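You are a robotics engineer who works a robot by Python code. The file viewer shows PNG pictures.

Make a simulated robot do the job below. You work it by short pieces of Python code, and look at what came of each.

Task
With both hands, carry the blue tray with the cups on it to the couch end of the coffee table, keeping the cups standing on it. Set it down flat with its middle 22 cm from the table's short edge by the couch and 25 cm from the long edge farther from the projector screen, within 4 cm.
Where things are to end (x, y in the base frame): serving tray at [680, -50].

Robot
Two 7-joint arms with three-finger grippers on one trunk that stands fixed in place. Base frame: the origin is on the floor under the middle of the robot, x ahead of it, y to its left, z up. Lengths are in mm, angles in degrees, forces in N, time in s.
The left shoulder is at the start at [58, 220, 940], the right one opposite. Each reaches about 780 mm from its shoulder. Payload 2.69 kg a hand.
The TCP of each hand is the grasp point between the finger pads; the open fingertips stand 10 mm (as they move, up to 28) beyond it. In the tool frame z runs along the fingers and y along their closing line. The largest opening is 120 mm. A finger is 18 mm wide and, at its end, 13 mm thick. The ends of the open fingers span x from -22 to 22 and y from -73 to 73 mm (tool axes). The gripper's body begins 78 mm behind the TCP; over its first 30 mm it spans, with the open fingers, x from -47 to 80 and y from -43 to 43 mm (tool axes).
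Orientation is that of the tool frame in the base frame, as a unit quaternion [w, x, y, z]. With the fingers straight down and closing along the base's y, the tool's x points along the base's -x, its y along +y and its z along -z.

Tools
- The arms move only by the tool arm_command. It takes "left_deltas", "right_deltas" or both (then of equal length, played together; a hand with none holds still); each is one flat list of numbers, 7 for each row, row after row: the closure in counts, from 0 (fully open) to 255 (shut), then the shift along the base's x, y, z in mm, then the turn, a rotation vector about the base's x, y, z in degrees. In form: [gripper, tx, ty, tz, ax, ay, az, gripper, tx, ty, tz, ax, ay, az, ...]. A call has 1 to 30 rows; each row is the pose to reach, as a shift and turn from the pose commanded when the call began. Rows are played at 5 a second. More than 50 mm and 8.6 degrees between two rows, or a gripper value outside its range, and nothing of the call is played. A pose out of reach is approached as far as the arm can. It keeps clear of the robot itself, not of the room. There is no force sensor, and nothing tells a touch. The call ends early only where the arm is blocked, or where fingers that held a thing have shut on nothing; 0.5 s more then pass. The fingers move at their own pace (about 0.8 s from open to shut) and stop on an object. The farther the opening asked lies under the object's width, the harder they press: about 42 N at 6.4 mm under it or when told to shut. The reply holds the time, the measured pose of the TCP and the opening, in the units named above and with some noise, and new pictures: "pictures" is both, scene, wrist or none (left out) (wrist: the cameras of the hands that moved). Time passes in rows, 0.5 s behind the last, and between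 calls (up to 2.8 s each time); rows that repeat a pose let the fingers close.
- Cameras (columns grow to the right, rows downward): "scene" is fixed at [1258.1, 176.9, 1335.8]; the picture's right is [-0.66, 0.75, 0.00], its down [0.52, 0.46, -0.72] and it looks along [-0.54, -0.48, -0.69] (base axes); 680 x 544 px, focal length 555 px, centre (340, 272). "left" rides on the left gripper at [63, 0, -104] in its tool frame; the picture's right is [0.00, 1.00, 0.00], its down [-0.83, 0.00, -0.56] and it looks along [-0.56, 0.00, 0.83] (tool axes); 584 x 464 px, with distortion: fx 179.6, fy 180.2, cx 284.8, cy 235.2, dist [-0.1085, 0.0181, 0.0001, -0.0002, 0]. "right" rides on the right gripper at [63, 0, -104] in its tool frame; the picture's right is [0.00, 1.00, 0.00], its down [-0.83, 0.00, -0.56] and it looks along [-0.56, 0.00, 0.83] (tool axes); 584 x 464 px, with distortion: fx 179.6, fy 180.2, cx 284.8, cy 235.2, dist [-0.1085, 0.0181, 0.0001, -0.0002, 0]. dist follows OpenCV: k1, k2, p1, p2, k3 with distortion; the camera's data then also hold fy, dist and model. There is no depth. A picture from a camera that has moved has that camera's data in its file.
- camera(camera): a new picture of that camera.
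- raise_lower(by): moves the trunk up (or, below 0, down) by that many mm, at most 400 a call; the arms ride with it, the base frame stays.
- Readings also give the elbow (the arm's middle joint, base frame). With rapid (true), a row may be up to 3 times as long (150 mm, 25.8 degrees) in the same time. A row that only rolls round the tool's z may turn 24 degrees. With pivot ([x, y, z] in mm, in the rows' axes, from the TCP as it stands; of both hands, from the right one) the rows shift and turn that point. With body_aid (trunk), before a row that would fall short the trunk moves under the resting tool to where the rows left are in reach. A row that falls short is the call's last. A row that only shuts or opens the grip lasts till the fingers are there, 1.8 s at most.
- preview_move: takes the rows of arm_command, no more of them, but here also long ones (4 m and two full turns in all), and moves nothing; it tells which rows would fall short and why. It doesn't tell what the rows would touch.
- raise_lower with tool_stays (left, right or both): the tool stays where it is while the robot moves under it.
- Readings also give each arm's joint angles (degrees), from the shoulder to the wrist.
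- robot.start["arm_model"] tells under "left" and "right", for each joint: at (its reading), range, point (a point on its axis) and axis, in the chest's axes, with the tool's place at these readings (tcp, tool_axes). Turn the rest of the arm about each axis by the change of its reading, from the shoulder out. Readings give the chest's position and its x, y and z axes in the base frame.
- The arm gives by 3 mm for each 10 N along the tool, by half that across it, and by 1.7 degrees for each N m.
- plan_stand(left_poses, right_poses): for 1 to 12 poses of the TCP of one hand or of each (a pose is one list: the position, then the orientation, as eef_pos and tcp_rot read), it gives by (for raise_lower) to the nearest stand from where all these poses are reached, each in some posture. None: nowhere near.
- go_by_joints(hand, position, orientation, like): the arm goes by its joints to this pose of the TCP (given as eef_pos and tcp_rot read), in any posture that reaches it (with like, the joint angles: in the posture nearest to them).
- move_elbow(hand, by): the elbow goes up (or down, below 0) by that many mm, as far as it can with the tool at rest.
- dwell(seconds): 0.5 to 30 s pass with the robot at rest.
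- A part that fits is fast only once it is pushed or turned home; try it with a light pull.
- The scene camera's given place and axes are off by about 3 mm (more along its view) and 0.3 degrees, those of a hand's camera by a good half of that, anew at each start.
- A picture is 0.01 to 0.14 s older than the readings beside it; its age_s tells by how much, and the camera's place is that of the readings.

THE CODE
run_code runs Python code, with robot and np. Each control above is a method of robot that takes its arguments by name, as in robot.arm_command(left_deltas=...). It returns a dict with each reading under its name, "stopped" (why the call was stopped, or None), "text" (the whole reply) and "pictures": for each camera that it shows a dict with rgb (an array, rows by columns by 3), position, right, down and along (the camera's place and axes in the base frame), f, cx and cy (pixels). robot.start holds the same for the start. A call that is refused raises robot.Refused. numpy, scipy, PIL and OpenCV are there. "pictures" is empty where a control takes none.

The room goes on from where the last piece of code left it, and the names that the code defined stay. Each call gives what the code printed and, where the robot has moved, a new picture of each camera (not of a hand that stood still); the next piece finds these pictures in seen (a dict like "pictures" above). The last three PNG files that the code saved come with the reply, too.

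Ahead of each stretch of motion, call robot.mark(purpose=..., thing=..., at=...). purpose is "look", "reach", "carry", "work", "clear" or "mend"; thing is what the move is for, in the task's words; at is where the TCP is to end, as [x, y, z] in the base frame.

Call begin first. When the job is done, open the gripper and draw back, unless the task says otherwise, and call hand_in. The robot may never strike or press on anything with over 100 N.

Request:
begin()

```text
The code runs in /workdir/runs/start0.
clock: 0.0
left_eef_pos: [467.8, 33.8, 754.5]
left_tcp_rot: [0.0, 0.0, 1.0, 0.001]
left_finger_gap: 119.8
left_joint angles: [161.4, -4.7, 32.6, 85.3, -26.4, -53.1, 42.7]
left_elbow: [286.9, 181.1, 1116.4]
right_eef_pos: [383.1, -350.7, 682.5]
right_tcp_rot: [0.0, 0.0, 1.0, 0.0]
right_finger_gap: 119.9
right_joint angles: [169.5, 14.4, -16.7, 114.4, 0.2, -23.5, -22.0]
right_elbow: [258.8, -301.1, 1136.8]
trunk travel left (down, up): [-313.0, 125.0]
chest position: [40.1, -0.3, 950.0]
chest axes: [[0.8698, 0.0, -0.4934], [0.0, 1.0, 0.0], [0.4934, 0.0, 0.8698]]
at 0 s; pictures: scene, right, left
```

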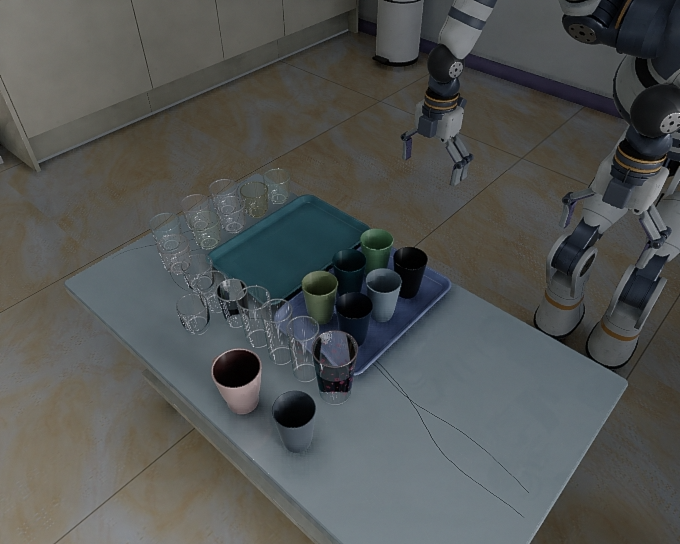

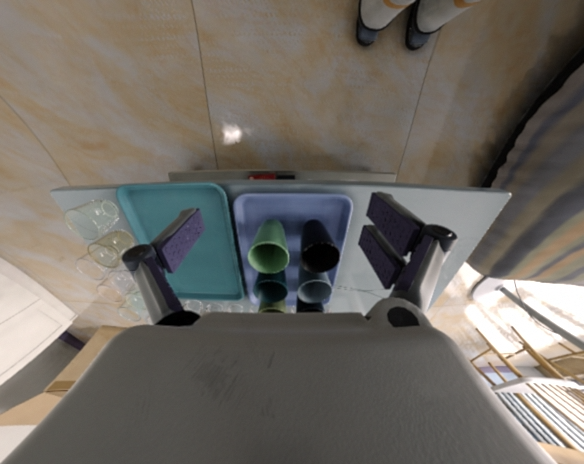

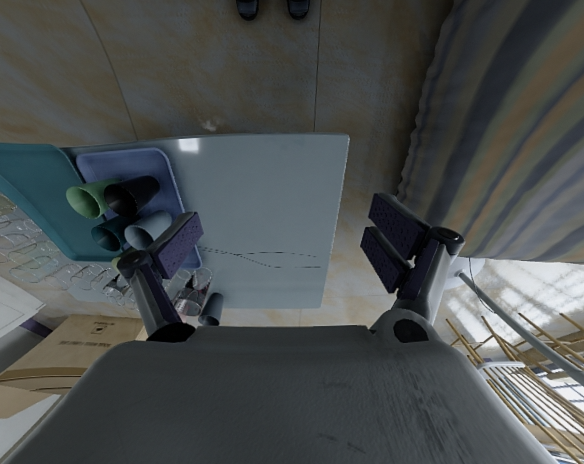

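```python
import pprint
from PIL import Image
s=robot.start
for k,v in s.items():
    if k!='pictures': print(k, v)
for k,p in s['pictures'].items():
    print(k,{a:b for a,b in p.items() if a!='rgb'})
    Image.fromarray(p['rgb']).save(f'start_{k}.png')
def crop(p,box,sc,name,gain=1.0,gamma=1.0):
    im=Image.fromarray(p['rgb']).crop(box)
    im=im.resize((im.width*sc,im.height*sc),Image.BICUBIC)
    a=np.clip(255*(np.array(im)/255*gain)**gamma,0,255).astype(np.uint8)
    Image.fromarray(a).save(name)
P0=s['pictures']
crop(P0['scene'],(190,180,490,430),4,'a.png',1.4,0.8)
crop(P0['right'],(190,160,400,330),5,'b.png')
crop(P0['left'],(40,120,360,340),4,'c.png',1.3,0.8)
```

```text
stopped None
text clock: 0.0
left_eef_pos: [467.8, 33.8, 754.5]
left_tcp_rot: [0.0, 0.0, 1.0, 0.001]
left_finger_gap: 119.8
left_joint angles: [161.4, -4.7, 32.6, 85.3, -26.4, -53.1, 42.7]
left_elbow: [286.9, 181.1, 1116.4]
right_eef_pos: [383.1, -350.7, 682.5]
right_tcp_rot: [0.0, 0.0, 1.0, 0.0]
right_finger_gap: 119.9
right_joint angles: [169.5, 14.4, -16.7, 114.4, 0.2, -23.5, -22.0]
right_elbow: [258.8, -301.1, 1136.8]
trunk travel left (down, up): [-313.0, 125.0]
chest position: [40.1, -0.3, 950.0]
chest axes: [[0.8698, 0.0, -0.4934], [0.0, 1.0, 0.0], [0.4934, 0.0, 0.8698]]
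clock 0.0
left_eef_pos [467.8, 33.8, 754.5]
left_tcp_rot [0.0, 0.0, 1.0, 0.001]
left_finger_gap 119.8
left_joint angles [161.4, -4.7, 32.6, 85.3, -26.4, -53.1, 42.7]
left_elbow [286.9, 181.1, 1116.4]
right_eef_pos [383.1, -350.7, 682.5]
right_tcp_rot [0.0, 0.0, 1.0, 0.0]
right_finger_gap 119.9
right_joint angles [169.5, 14.4, -16.7, 114.4, 0.2, -23.5, -22.0]
right_elbow [258.8, -301.1, 1136.8]
trunk travel left (down, up) [-313.0, 125.0]
chest position [40.1, -0.3, 950.0]
chest axes [[0.8698, 0.0, -0.4934], [0.0, 1.0, 0.0], [0.4934, 0.0, 0.8698]]
arm_model {'left': {'at': [161.41, -4.7, 32.65, 85.29, -26.39, -53.12, 42.67], 'range': [[-66.0, 170.0], [-23.0, 147.0], [-147.0, 147.0], [2.0, 144.0], [-164.0, 164.0], [-115.0, 115.0], [-172.0, 172.0]], 'point': [[20.0, 154.2, 0.0], [20.0, 220.2, 0.0], [47.8, 213.1, 82.5], [134.7, 181.1, 266.3], [211.3, 133.4, 273.8], [358.9, 34.2, 231.4], [386.0, 34.2, 183.6]], 'axis': [[0.0, -1.0, 0.0], [-0.9478, 0.0, 0.3187], [-0.3177, 0.0819, -0.9447], [0.5333, 0.8392, -0.1065], [-0.8075, 0.5426, 0.2316], [-0.5898, -0.735, -0.3344], [-0.4936, 0.0004, 0.8697]], 'slides': [False, False, False, False, False, False, False], 'tcp': [467.7, 34.1, 39.7], 'tool_axes': [[-0.8697, 0.0003, -0.4936], [0.0005, 1.0, -0.0002], [0.4936, -0.0004, -0.8697]]}, 'right': {'at': [169.54, 14.43, -16.65, 114.36, 0.18, -23.48, -22.05], 'range': [[-66.0, 170.0], [-23.0, 147.0], [-147.0, 147.0], [2.0, 144.0], [-164.0, 164.0], [-115.0, 115.0], [-172.0, 172.0]], 'point': [[20.0, -154.2, 0.0], [20.0, -220.2, 0.0], [35.4, -242.0, 83.2], [97.5, -300.6, 270.4], [179.5, -323.2, 239.2], [320.9, -350.6, 126.8], [348.1, -350.7, 79.0]], 'axis': [[0.0, -1.0, 0.0], [0.9834, 0.0, -0.1815], [0.1758, -0.2492, 0.9524], [0.3251, 0.9278, 0.1828], [0.774, -0.1501, -0.6151], [-0.3268, -0.9268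, -0.1852], [0.4938, -0.0004, -0.8696]], 'slides': [False, False, False, False, False, False, False], 'tcp': [429.8, -350.7, -64.9], 'tool_axes': [[-0.8696, 0.0003, -0.4938], [0.0004, 1.0, -0.0002], [0.4938, -0.0004, -0.8696]]}}
scene {'position': array([1258.1,  176.9, 1335.8]), 'right': array([-0.6629,  0.7487,  0.    ]), 'down': array([ 0.5192,  0.4597, -0.7205]), 'along': array([-0.5394, -0.4776, -0.6935]), 'f': 555.4, 'cx': 340.0, 'cy': 272.0, 'age_s': 0.058}
right {'position': array([ 319.5, -350.3,  785.7]), 'right': array([-0.0035,  1.    ,  0.    ]), 'down': array([0.8313, 0.0029, 0.5558]), 'along': array([ 0.5558,  0.002 , -0.8313]), 'f': 179.6, 'cx': 284.8, 'cy': 235.2, 'fy': 180.2, 'dist': array([-1.085e-01,  1.810e-02,  1.000e-04, -2.000e-04,  0.000e+00]), 'model': 'radial', 'age_s': 0.037}
left {'position': array([404.4,  34.5, 859. ]), 'right': array([ 5.1e-03,  1.0e+00, -9.0e-04]), 'down': array([ 0.8313, -0.0037,  0.5559]), 'along': array([ 0.5559, -0.0037, -0.8313]), 'f': 179.6, 'cx': 284.8, 'cy': 235.2, 'fy': 180.2, 'dist': array([-1.085e-01,  1.810e-02,  1.000e-04, -2.000e-04,  0.000e+00]), 'model': 'radial', 'age_s': 0.053}
at 0 s; pictures: a.png, b.png, c.png
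```

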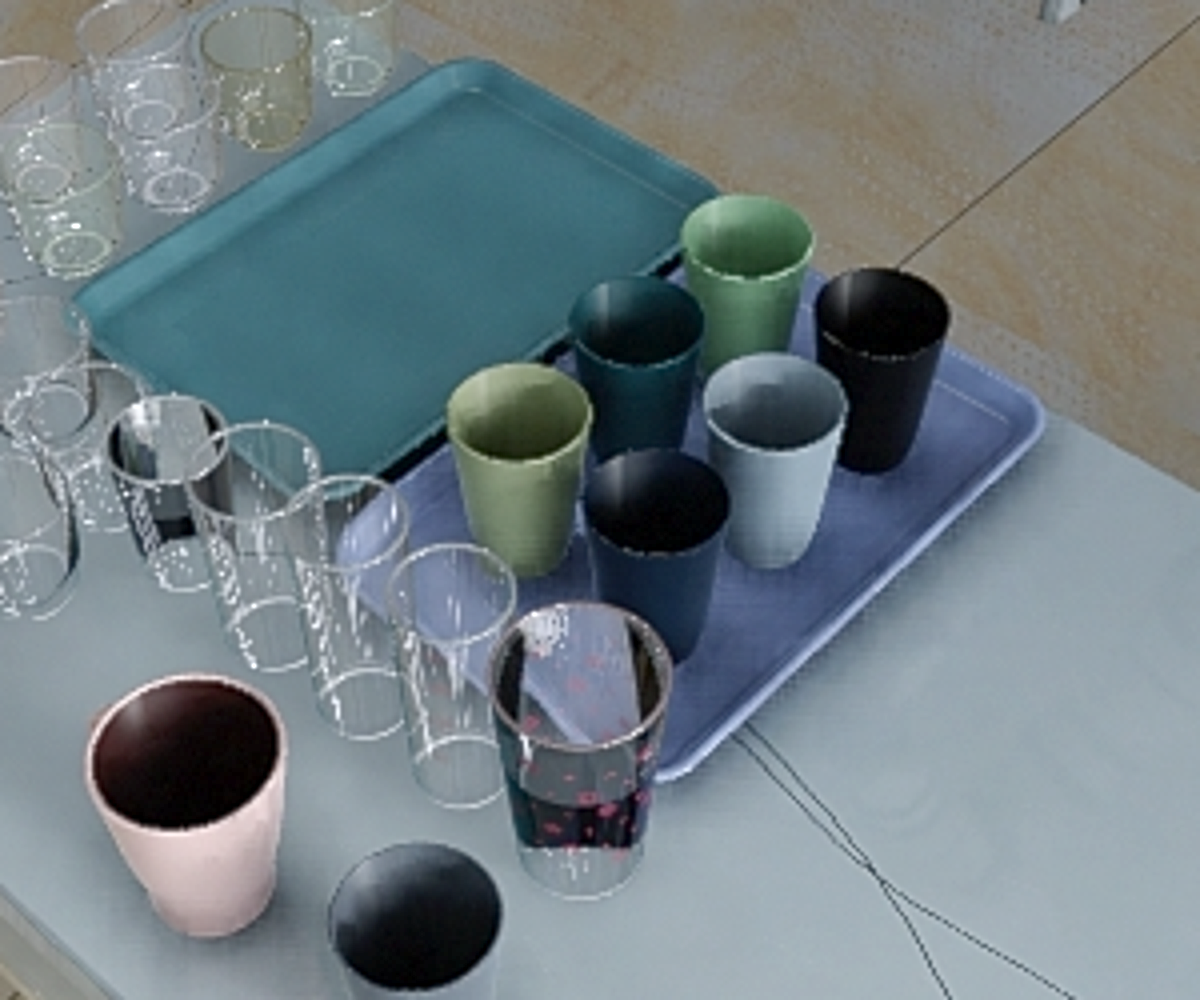

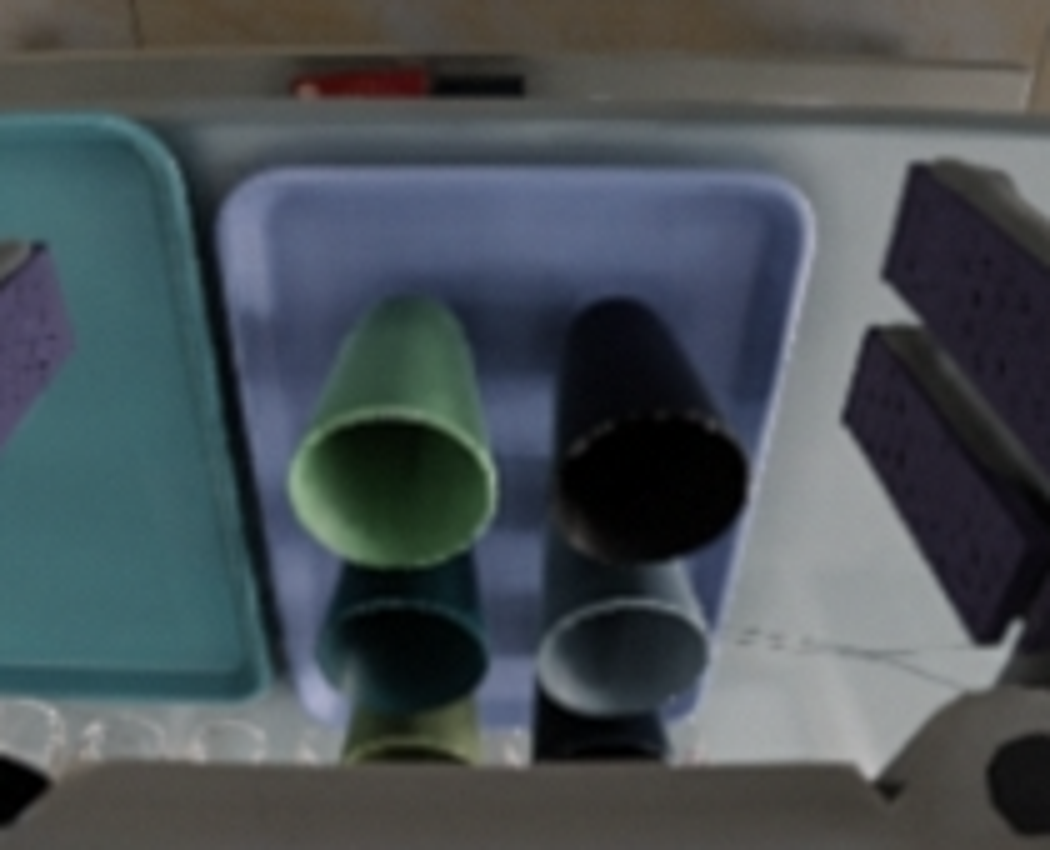

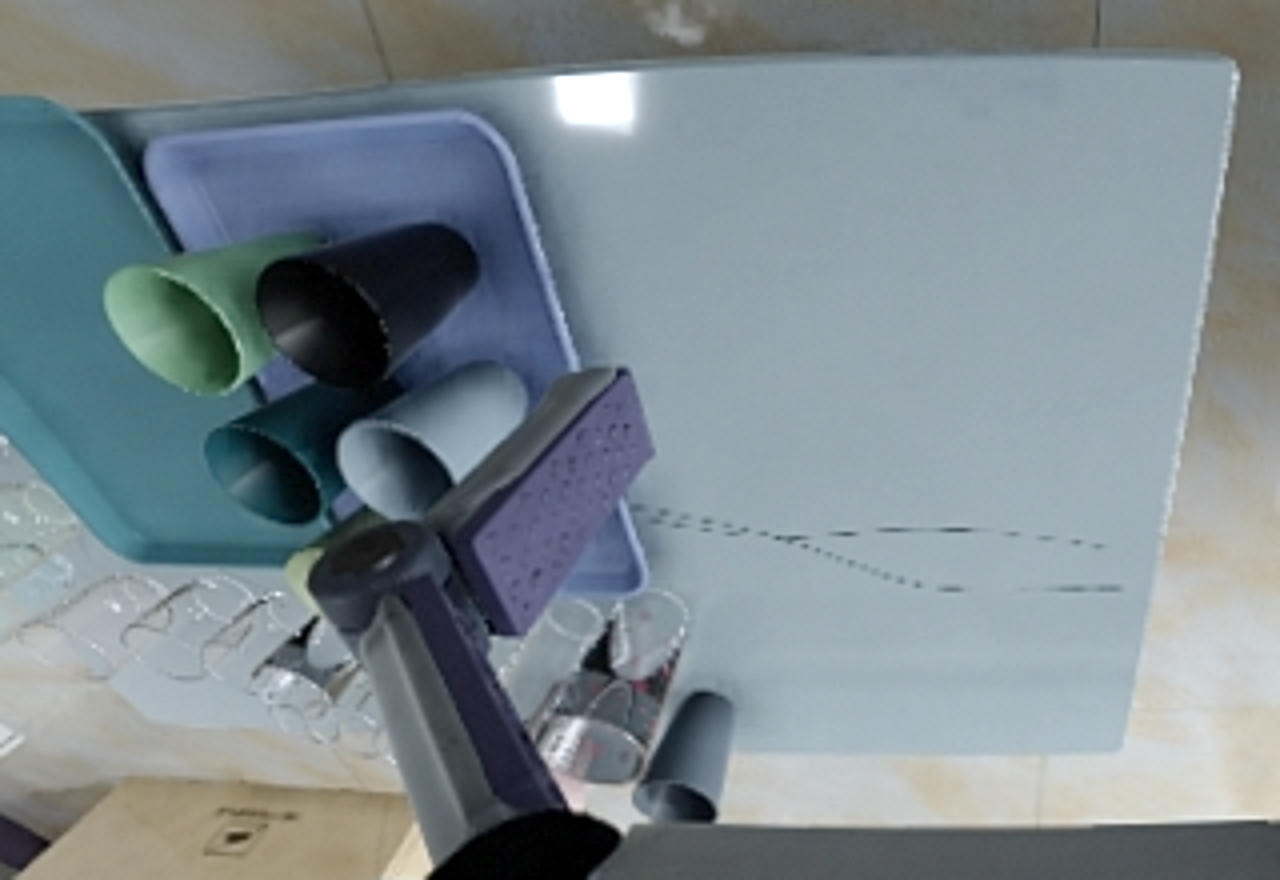

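```python
import cv2
from scipy.spatial.transform import Rotation as R
from scipy.optimize import least_squares
np.set_printoptions(precision=1,suppress=True)
def Kd(p):
    K=np.array([[p['f'],0,p['cx']],[0,p.get('fy',p['f']),p['cy']],[0,0,1.]])
    return K,np.array(p.get('dist',np.zeros(5)),float)
def Rm(p): return np.array([p['right'],p['down'],p['along']],float)
def ray(p,uv):
    K,d=Kd(p)
    xy=cv2.undistortPointsIter(np.array([[uv]],float),K,d,None,None,(cv2.TERM_CRITERIA_COUNT|cv2.TERM_CRITERIA_EPS,100,1e-9))[0,0]
    v=Rm(p).T@np.array([xy[0],xy[1],1]); return v/np.linalg.norm(v)
def proj(p,X):
    X=np.atleast_2d(np.array(X,float)); K,d=Kd(p)
    c=(X-p['position'])@Rm(p).T
    return cv2.projectPoints(c,np.zeros(3),np.zeros(3),K,d)[0][:,0]
def onz(p,uv,z):
    v=ray(p,uv); o=np.array(p['position']); return o+v*(z-o[2])/v[2]
def tri(*obs):
    A=np.zeros((3,3));b=np.zeros(3)
    for p,uv in obs:
        v=ray(p,uv);M=np.eye(3)-np.outer(v,v);A+=M;b+=M@p['position']
    X=np.linalg.solve(A,b)
    return X,[np.round(proj(p,X)[0]-uv,1) for p,uv in obs]
def avg(cam,n=6):
    L=[robot.camera(camera=cam)['pictures'][cam] for _ in range(n)]
    p=dict(L[0]); p['rgb']=np.mean([q['rgb'] for q in L],0).round().astype(np.uint8)
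    for k in ['position','right','down','along']: p[k]=np.mean([q[k] for q in L],0)
    return p
S0=avg('scene');R0=avg('right');L0=avg('left')
print(R0['position'],L0['position'])
print('table corner',tri((S0,(627,381)),(L0,(349,135)),(R0,(511,193))))
print('table corner far', tri((S0,(65,283)),(L0,(74,300))))
print('green',tri((S0,(377,238.5)),(L0,(83.5,202)),(R0,(268.3,257))))
print('black',tri((S0,(410.5,258)),(L0,(121,200)),(R0,(320.5,257))))
print('lblue',tri((S0,(383.5,280)),(L0,(139,237.5)),(R0,(314.5,291))))
print('teal',tri((S0,(349,259.5)),(L0,(106,238)),(R0,(270,291))))
crop(S0,(0,0,680,544),2,'a.png',1.4,0.8)
crop(R0,(0,0,584,464),2,'b.png')
crop(L0,(0,0,584,464),2,'c.png',1.3,0.8)
print(robot.camera(camera='scene')['clock'])
```

```text
[ 319.5 -350.3  785.7] [404.4  34.5 859. ]
table corner (array([429.4, 172. , 443.3]), [array([-3.3,  0.5]), array([ 1.4, -0.4]), array([ 2. , -0.5])])
table corner far (array([1004.1, -876.9,  457. ]), [array([-0.8, -3.5]), array([ 2.7, -0.8])])
green (array([ 519.8, -374.7,  555.7]), [array([-1.7, -1. ]), array([ 0.9, -1.8]), array([1.6, 1.1])])
black (array([ 520.7, -285.4,  553.5]), [array([-2.2, -1.2]), array([ 1.3, -1.5]), array([1.9, 0.7])])
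lblue (array([ 609.5, -286.7,  553.8]), [array([-2.2, -1.2]), array([ 1.1, -1.4]), array([1.6, 0.6])])
teal (array([ 609.8, -376.3,  554.3]), [array([-1.5, -0.8]), array([ 0.6, -1.5]), array([1.3, 0.9])])
Traceback (most recent call last):
  File "code2", line 42, in <module>
    print(robot.camera(camera='scene')['clock'])
          ~~~~~~~~~~~~~~~~~~~~~~~~~~~~^^^^^^^^^
KeyError: 'clock'
at 0 s; pictures: a.png, b.png, c.png
```

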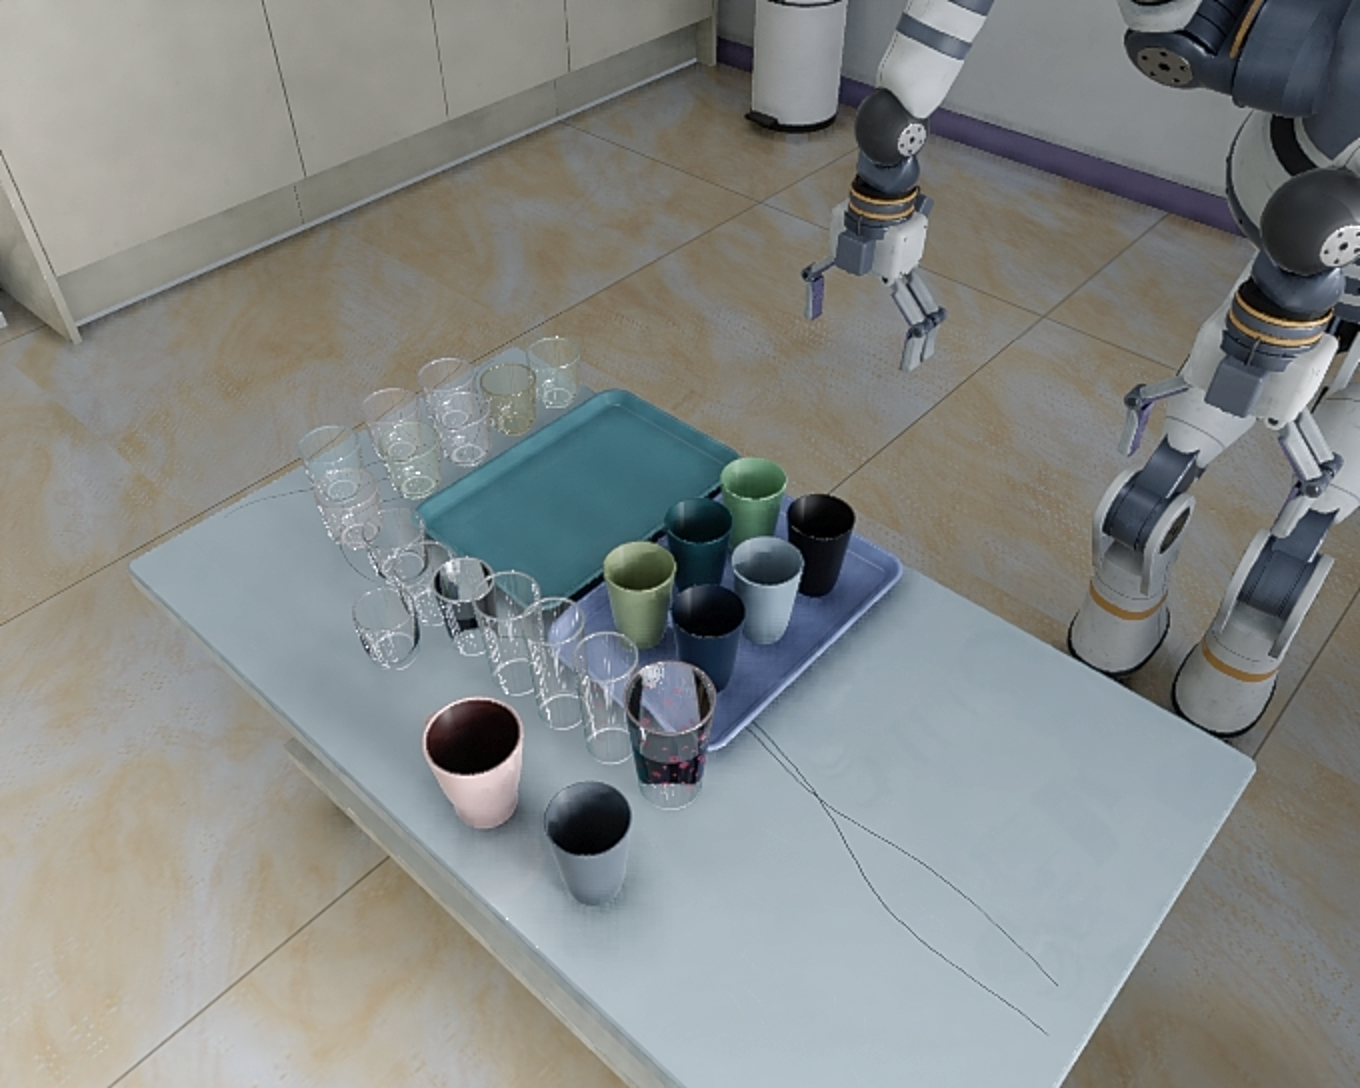

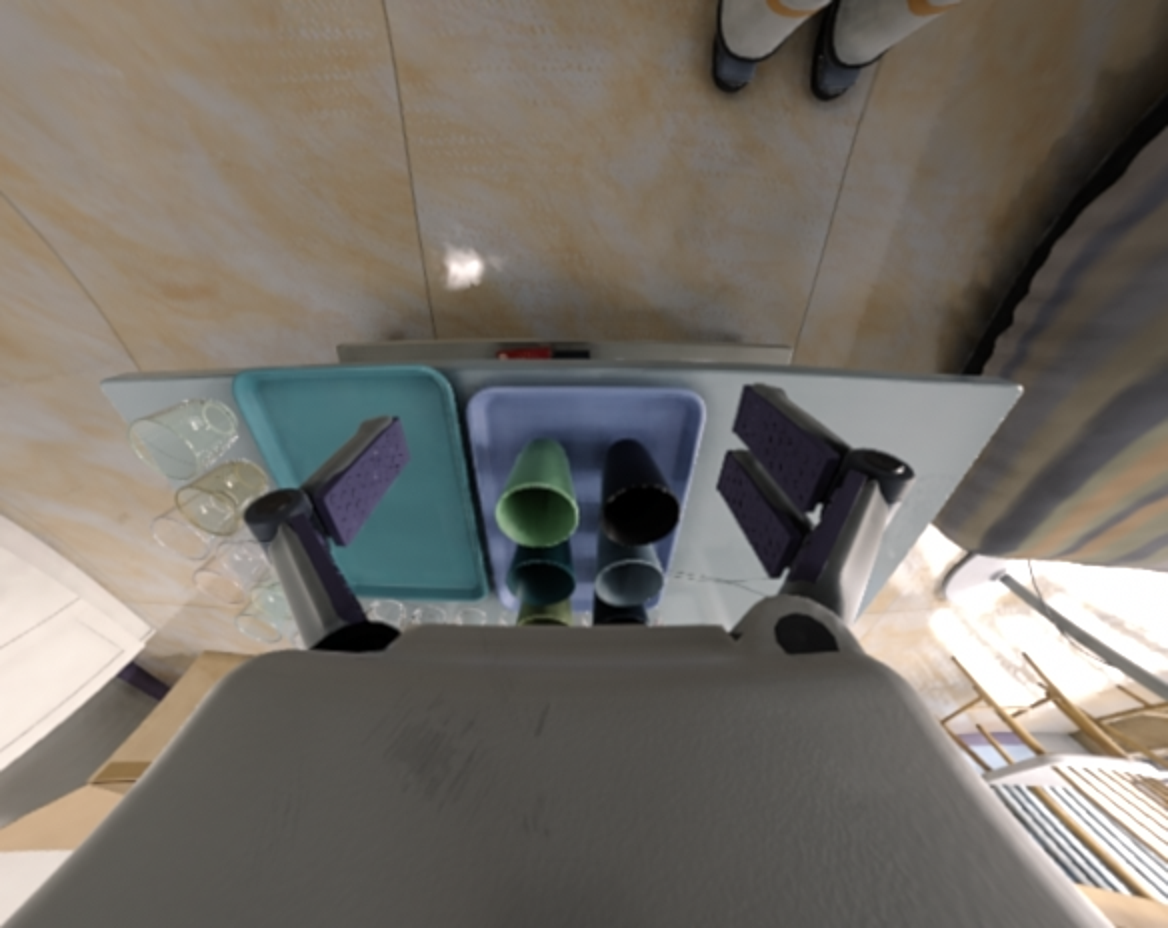

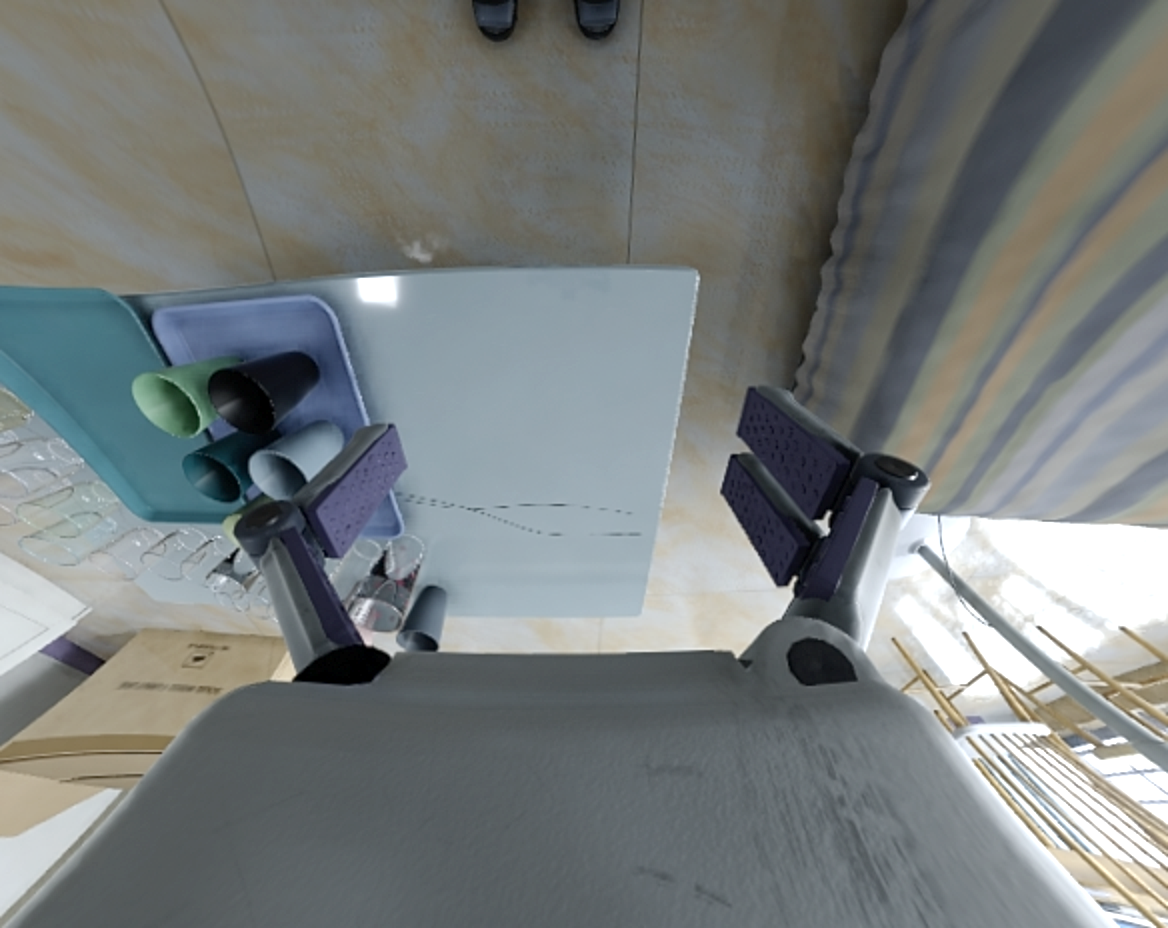

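```python
def ortho(p,z,xr,yr,sc,name,gain=1.3,gamma=0.8,step=50):
    # rows: x increasing downward, cols: y increasing right
    xs=np.arange(xr[0],xr[1],1/sc); ys=np.arange(yr[0],yr[1],1/sc)
    X,Y=np.meshgrid(xs,ys,indexing='ij')
    pts=np.stack([X.ravel(),Y.ravel(),np.full(X.size,z)],1)
    K,d=Kd(p); c=(pts-p['position'])@Rm(p).T
    x=c[:,0]/c[:,2];y=c[:,1]/c[:,2];r2=x*x+y*y;k=1+d[0]*r2+d[1]*r2*r2
    u=K[0,0]*(x*k+2*d[2]*x*y+d[3]*(r2+2*x*x))+K[0,2]; v=K[1,1]*(y*k+d[2]*(r2+2*y*y)+2*d[3]*x*y)+K[1,2]
    im=cv2.remap(p['rgb'],(u-0.5).reshape(X.shape).astype('f4'),(v-0.5).reshape(X.shape).astype('f4'),cv2.INTER_CUBIC)
    im=np.clip(255*(im/255*gain)**gamma,0,255).astype(np.uint8)
    ov=im.copy()
    for x in range(int(np.ceil(xr[0]/step)*step),xr[1],step):
        r=int((x-xr[0])*sc); cv2.line(ov,(0,r),(im.shape[1],r),(255,255,0),1); 
    for y in range(int(np.ceil(yr[0]/step)*step),yr[1],step):
        r=int((y-yr[0])*sc); cv2.line(ov,(r,0),(r,im.shape[0]),(255,255,0),1)
    im=(0.7*im+0.3*ov).astype(np.uint8)
    for x in range(int(np.ceil(xr[0]/step)*step),xr[1],step):
        cv2.putText(im,str(x),(2,int((x-xr[0])*sc)-2),0,0.45,(255,0,0),1)
    for y in range(int(np.ceil(yr[0]/step)*step),yr[1],step):
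        cv2.putText(im,str(y),(int((y-yr[0])*sc)+2,12),0,0.45,(255,0,0),1)
    Image.fromarray(im).save(name)
for p,n in ((S0,'a.png'),(R0,'b.png'),(L0,'c.png')):
    ortho(p,462,(380,950),(-600,-100),2,n)
```

```text
at 0 s; pictures: a.png, b.png, c.png
```

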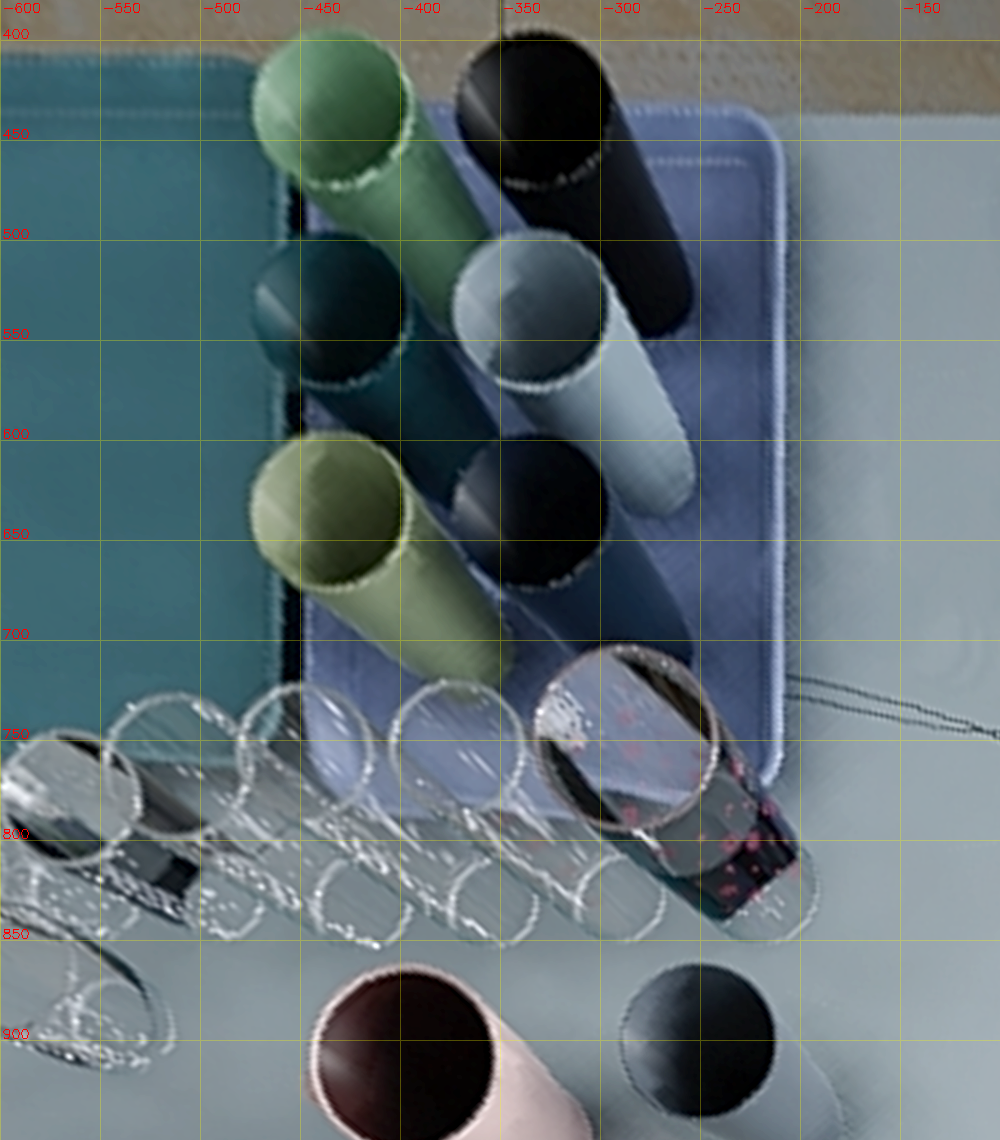

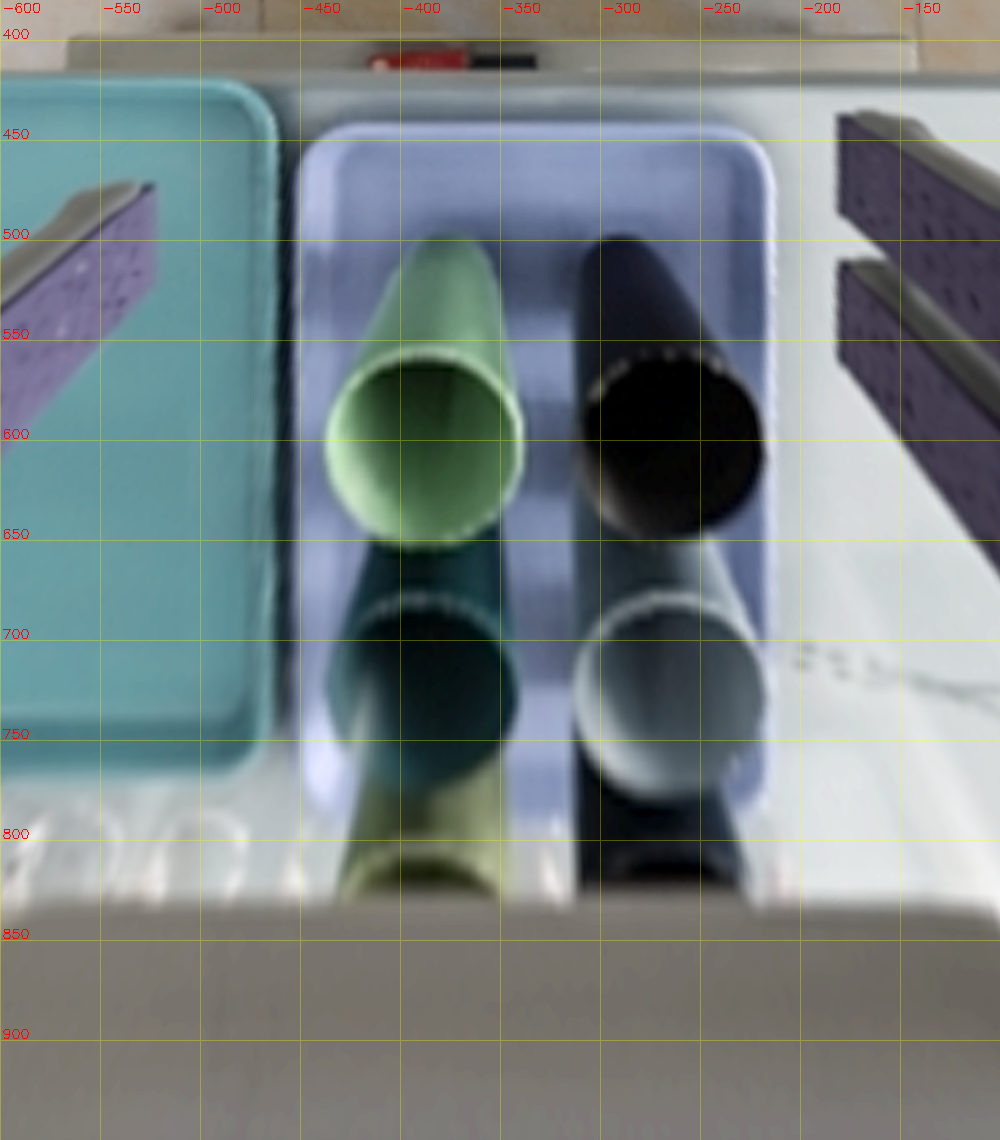

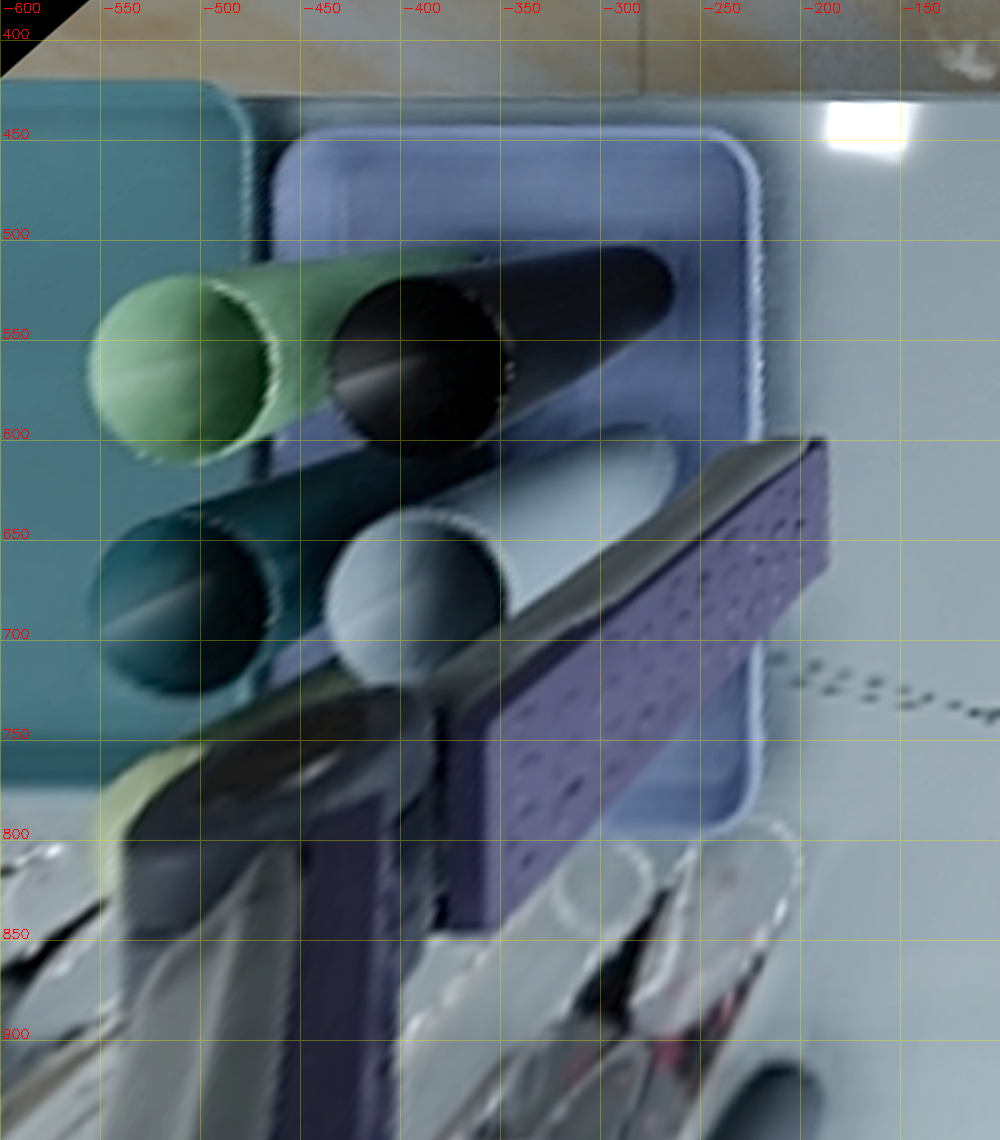

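```python
def Q(rot):
    q=rot.as_quat(); return [float(q[3]),float(q[0]),float(q[1]),float(q[2])]
def fromQ(q): return R.from_quat([q[1],q[2],q[3],q[0]])
D=fromQ([0,0,1,0])
def rx(a): return R.from_euler('x',a,degrees=True)
def ry(a): return R.from_euler('y',a,degrees=True)
def rz(a): return R.from_euler('z',a,degrees=True)
RL=rx(-25)*D; RR=rx(25)*D
print(RL.apply([0,0,1]),RR.apply([0,0,1]))
def ps(**k):
    try:
        r=robot.plan_stand(**k); return r['text']
    except robot.Refused as e: return str(e)
print('A',ps(left_poses=[[614,-208,478]+Q(RL),[680,74,478]+Q(RL)],right_poses=[[614,-416,478]+Q(RR),[680,-174,478]+Q(RR)]))
for x in (650,680,700,725,740):
    print('B left',x,ps(left_poses=[[x,-208,478]+Q(RL)]),'|',ps(left_poses=[[x+66,74,478]+Q(RL)]))
for yaw in (90,-90):
    RN=ry(-25)*rz(yaw)*D
    print(RN.apply([0,0,1]),'B right',yaw,ps(right_poses=[[434,-405,478]+Q(RN),[500,-123,478]+Q(RN)]))
    print('B both',ps(left_poses=[[720,-208,478]+Q(RL),[786,74,478]+Q(RL)],right_poses=[[434,-405,478]+Q(RN),[500,-123,478]+Q(RN)]))
crop(S0,(400,250,470,320),14,'a.png',1.5,0.8)
crop(S0,(195,185,330,285),8,'b.png',1.8,0.8)
crop(R0,(200,175,280,255),12,'c.png',1.4,0.9)
```

```text
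[ 0.  -0.4 -0.9] [ 0.   0.4 -0.9]
A by: None
B left 650 by: None | by: None
B left 680 by: None | by: None
B left 700 by: None | by: None
B left 725 by: None | by: None
B left 740 by: None | by: None
[ 0.4  0.  -0.9] B right 90 by: 0.0
B both by: None
[ 0.4  0.  -0.9] B right -90 by: 0.0
B both by: None
at 0 s; pictures: scene, a.png, b.png, c.png
```

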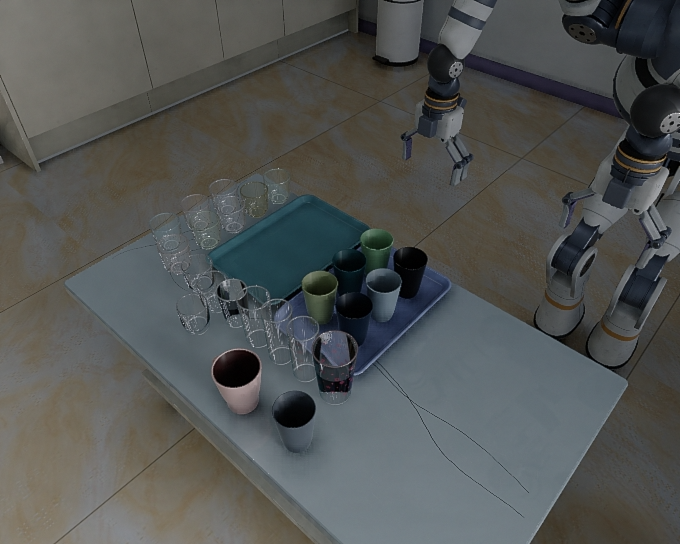

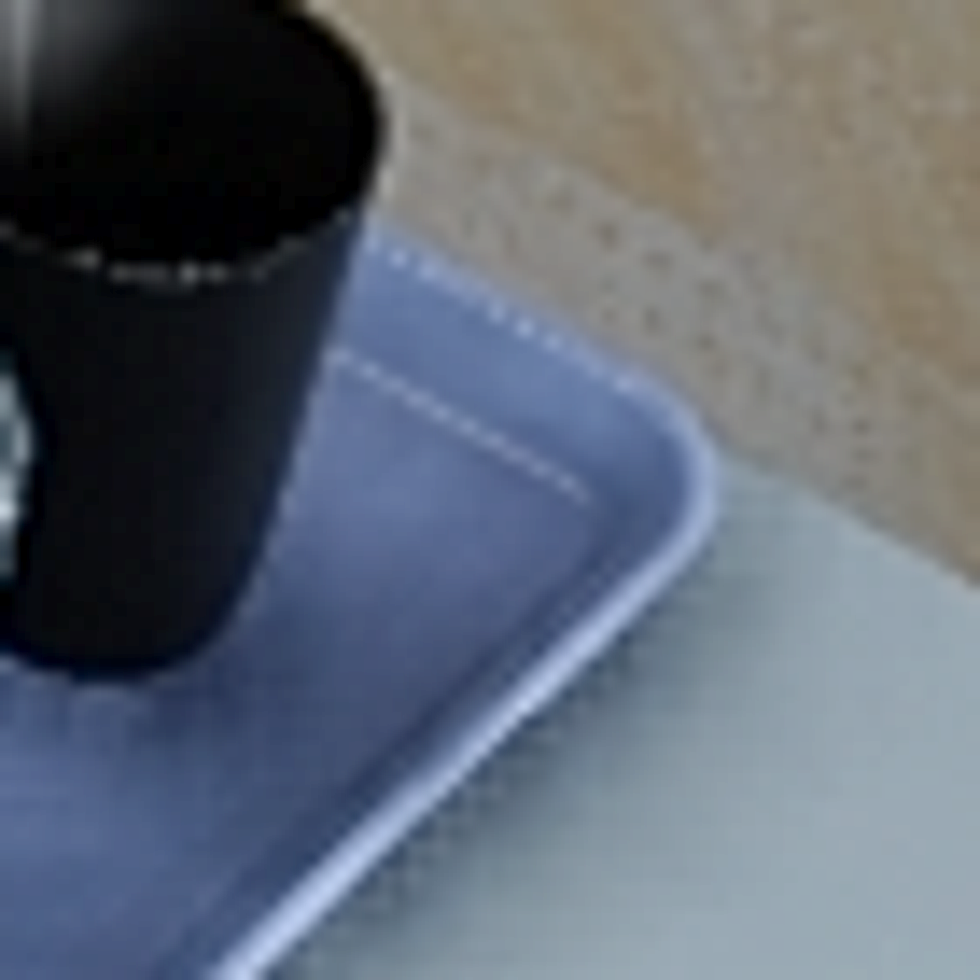

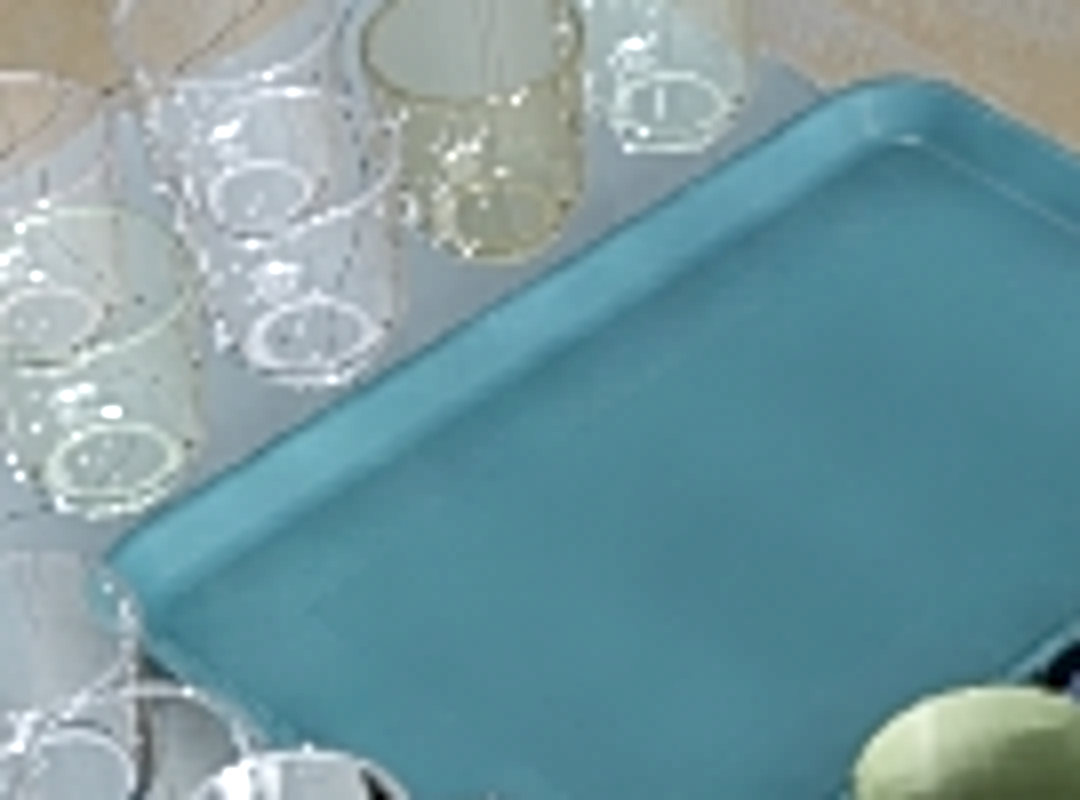

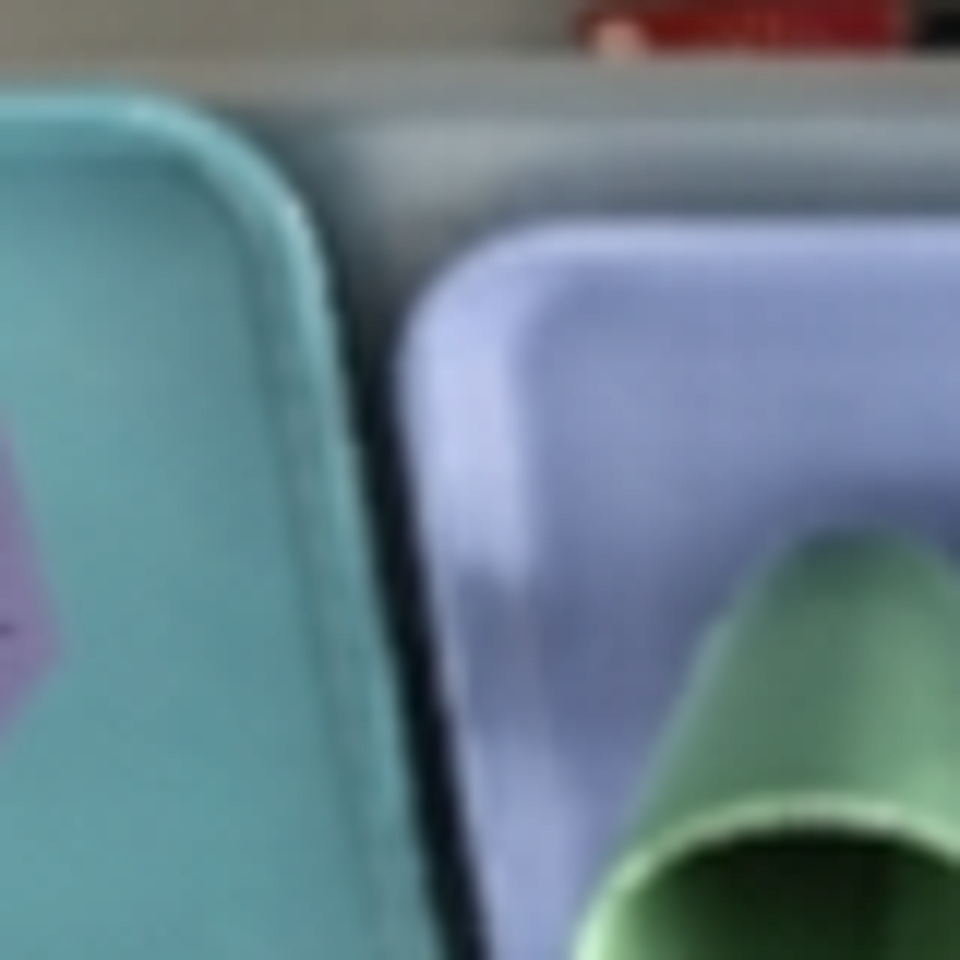

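```python
def by(**k):
    try:
        return robot.plan_stand(**k)['by']
    except robot.Refused as e: return str(e)
def maxx(hand,y,z,rot,lo=400,hi=860):
    b=by(**{hand+'_poses':[[lo,y,z]+Q(rot)]})
    if b is None: return None
    while hi-lo>8:
        m=(lo+hi)/2; r=by(**{hand+'_poses':[[m,y,z]+Q(rot)]})
        if r is None: hi=m
        else: lo=m;b=r
    return round(lo),b
import time
t=time.time()
for lean in (0,20,40):
    for tilt in (15,30,45):
        a=rx(-tilt)*ry(-lean)*D; b=rx(tilt)*ry(-lean)*D
        print(lean,tilt,'L start',maxx('left',-208,478,a),'L end',maxx('left',74,478,a),'R start',maxx('right',-416,478,b),'R end',maxx('right',-174,478,b),round(time.time()-t))
        if time.time()-t>100: break
```

```text
0 15 L start (508, -300.0) L end (652, -300.0) R start (594, -300.0) R end (659, -300.0) 3
0 30 L start (551, -300.0) L end (659, -300.0) R start (565, -300.0) R end (659, -300.0) 6
0 45 L start (587, -300.0) L end (659, -300.0) R start (529, -300.0) R end (652, -300.0) 9
20 15 L start (580, -300.0) L end (723, -300.0) R start (673, -300.0) R end (731, -300.0) 12
20 30 L start (623, -300.0) L end (731, -300.0) R start (644, -300.0) R end (731, -300.0) 15
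20 45 L start (652, -300.0) L end (738, -300.0) R start (608, -300.0) R end (723, -300.0) 18
40 15 L start (608, -300.0) L end (788, -300.0) R start (745, -300.0) R end (802, -300.0) 22
40 30 L start (673, -300.0) L end (795, -300.0) R start (723, -300.0) R end (802, -300.0) 25
40 45 L start (702, -300.0) L end (802, -300.0) R start (695, -300.0) R end (795, -300.0) 28
at 0 s; pictures: scene
```

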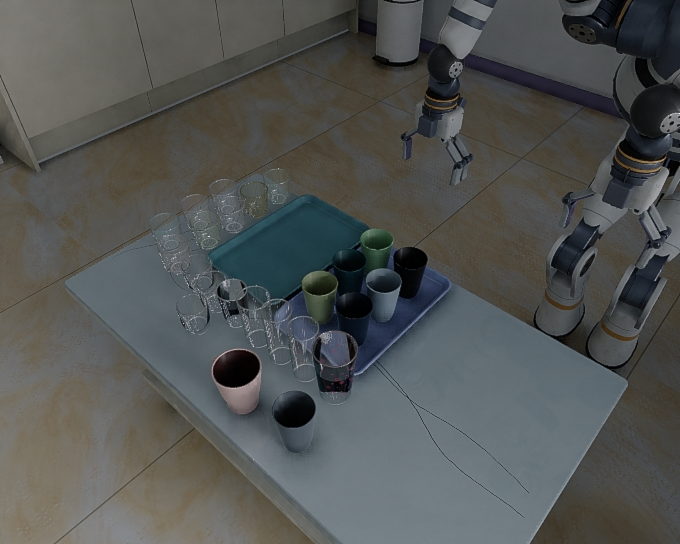

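```python
AM=s['arm_model']
def fk(h,q,cp,ca,allp=False):
    m=AM[h]; Rr=np.eye(3); t=np.zeros(3); pts=[]
    for i in range(7):
        p=np.array(m['point'][i]); a=np.array(m['axis'][i]); a=a/np.linalg.norm(a)
        pts.append(Rr@p+t)
        Ri=R.from_rotvec(a*np.radians(q[i]-m['at'][i])).as_matrix()
        t=t+Rr@(p-Ri@p); Rr=Rr@Ri
    C=np.array(ca).T
    P=C@(Rr@np.array(m['tcp'])+t)+cp; O=C@Rr@np.array(m['tool_axes']).T
    if allp: return P,O,[C@p+cp for p in pts]
    return P,O
def ik(h,P,rot,cp,ca,q0,w=0.02):
    lo,hi=np.array(AM[h]['range']).T; q0=np.clip(q0,lo+.1,hi-.1)
    def f(q):
        p,O=fk(h,q,cp,ca)
        return np.r_[p-P,3*np.degrees(R.from_matrix(O@rot.as_matrix().T).as_rotvec()),w*(q-q0)]
    r=least_squares(f,q0,bounds=(lo,hi)); return r.x,np.linalg.norm(r.fun[:6])
print(fk('left',s['left_joint angles'],s['chest position'],s['chest axes']))
for pitch in (30,45,60):
    cp=np.array([90,0,650.]); ca=ry(pitch).as_matrix().T
    print(pitch)
    print(' L stay',ik('left',s['left_eef_pos'],D,cp,ca,s['left_joint angles']))
    print(' R stay',ik('right',s['right_eef_pos'],D,cp,ca,s['right_joint angles']))
    q,e=ik('left',[590,-208,478],rx(-25)*ry(-20)*D,cp,ca,s['left_joint angles']);print(' L grasp',q,e)
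    q,e=ik('left',[580,74,508],rx(-25)*ry(-20)*D,cp,ca,q);print(' L mid',q,e)
    q,e=ik('left',[656,74,478],rx(-25)*ry(-20)*D,cp,ca,q);print(' L end',q,e)
    q,e=ik('right',[610,-425,478],rx(25)*ry(-20)*D,cp,ca,s['right_joint angles']);print(' R grasp',q,e)
    q,e=ik('right',[686,-174,478],rx(25)*ry(-20)*D,cp,ca,q);print(' R end',q,e)
crop(S0,(390,90,490,195),10,'a.png',1.6,0.8)
crop(S0,(550,140,680,280),8,'b.png',1.6,0.8)
crop(L0,(100,170,480,360),4,'c.png',1.6,0.8)
```

```text
(array([466.6,  34.1, 753.6]), array([[-1., -0.,  0.],
       [-0.,  1.,  0.],
       [-0.,  0., -1.]]))
30
 L stay (array([ 170. ,    3.8,   74.4,   53.2,  -42.7, -111. ,   51.4]), np.float64(0.014093333918086853))
 R stay (array([ 170. ,  -23. ,  -80.5,   95.2,   43.2, -101.5,  -71.3]), np.float64(16.951303088372967))
 L grasp [143.8 -23.   49.3  50.  -43.7 -40.6  63.2] 0.03222014169158516
 L mid [162.4  25.1  40.5  99.5 -50.4 -30.3  50.6] 0.014657689625138753
 L end [146.8  20.5  47.4  75.5 -46.  -37.7  37.3] 0.013364291281940598
 R grasp [157.5  38.8  -1.4  57.5  11.8 -59.7 -35.2] 0.03359382533103397
 R end [153.3   9.8   7.5  63.7  20.6 -42.9 -14.7] 0.007084102302792833
45
 L stay (array([ 170. ,   10.6,  104.5,   63.8,  -64.6, -115. ,   65. ]), np.float64(23.953596414189033))
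 R stay (array([ 166. ,  -23. , -106.3,   95.9,   55.7, -115. ,  -84.3]), np.float64(12.562002478004779))
 L grasp [158.2 -23.   50.2  48.3 -44.1 -42.   62.5] 0.03208882262642586
 L mid [170.   31.1  52.7  98.4 -64.4 -39.3  58.6] 0.0207118680628333
 L end [156.3  24.   58.7  74.2 -58.6 -44.   42.8] 0.013787675156083522
 R grasp [170.   29.1 -18.8  55.9  35.2 -64.9 -45.2] 0.03804756509266114
 R end [167.9   0.4  -8.7  62.1  44.  -49.3 -25.5] 0.006714098329966984
60
 L stay (array([ 170. ,   15. ,  125.3,   77.3,  -76.8, -115. ,   73.4]), np.float64(61.34736568325394))
 R stay (array([ 170. ,  -23. , -118.5,  100.1,   61.8, -115. ,  -89.6]), np.float64(32.272171286539496))
 L grasp [170.  -21.6  56.8  46.  -52.9 -45.7  64. ] 0.018270880799926646
 L mid [170.   36.8  74.6  97.  -79.8 -53.9  63.8] 0.019977602347390076
 L end [161.1  27.   77.4  72.5 -74.9 -54.5  47.2] 0.012456376697147567
 R grasp [170.   12.3 -59.1  53.9  82.9 -85.7 -56.4] 0.025186097695734672
 R end [170.  -19.2 -54.5  60.   91.2 -73.5 -35.2] 0.007566452385548874
at 0 s; pictures: a.png, b.png, c.png
```

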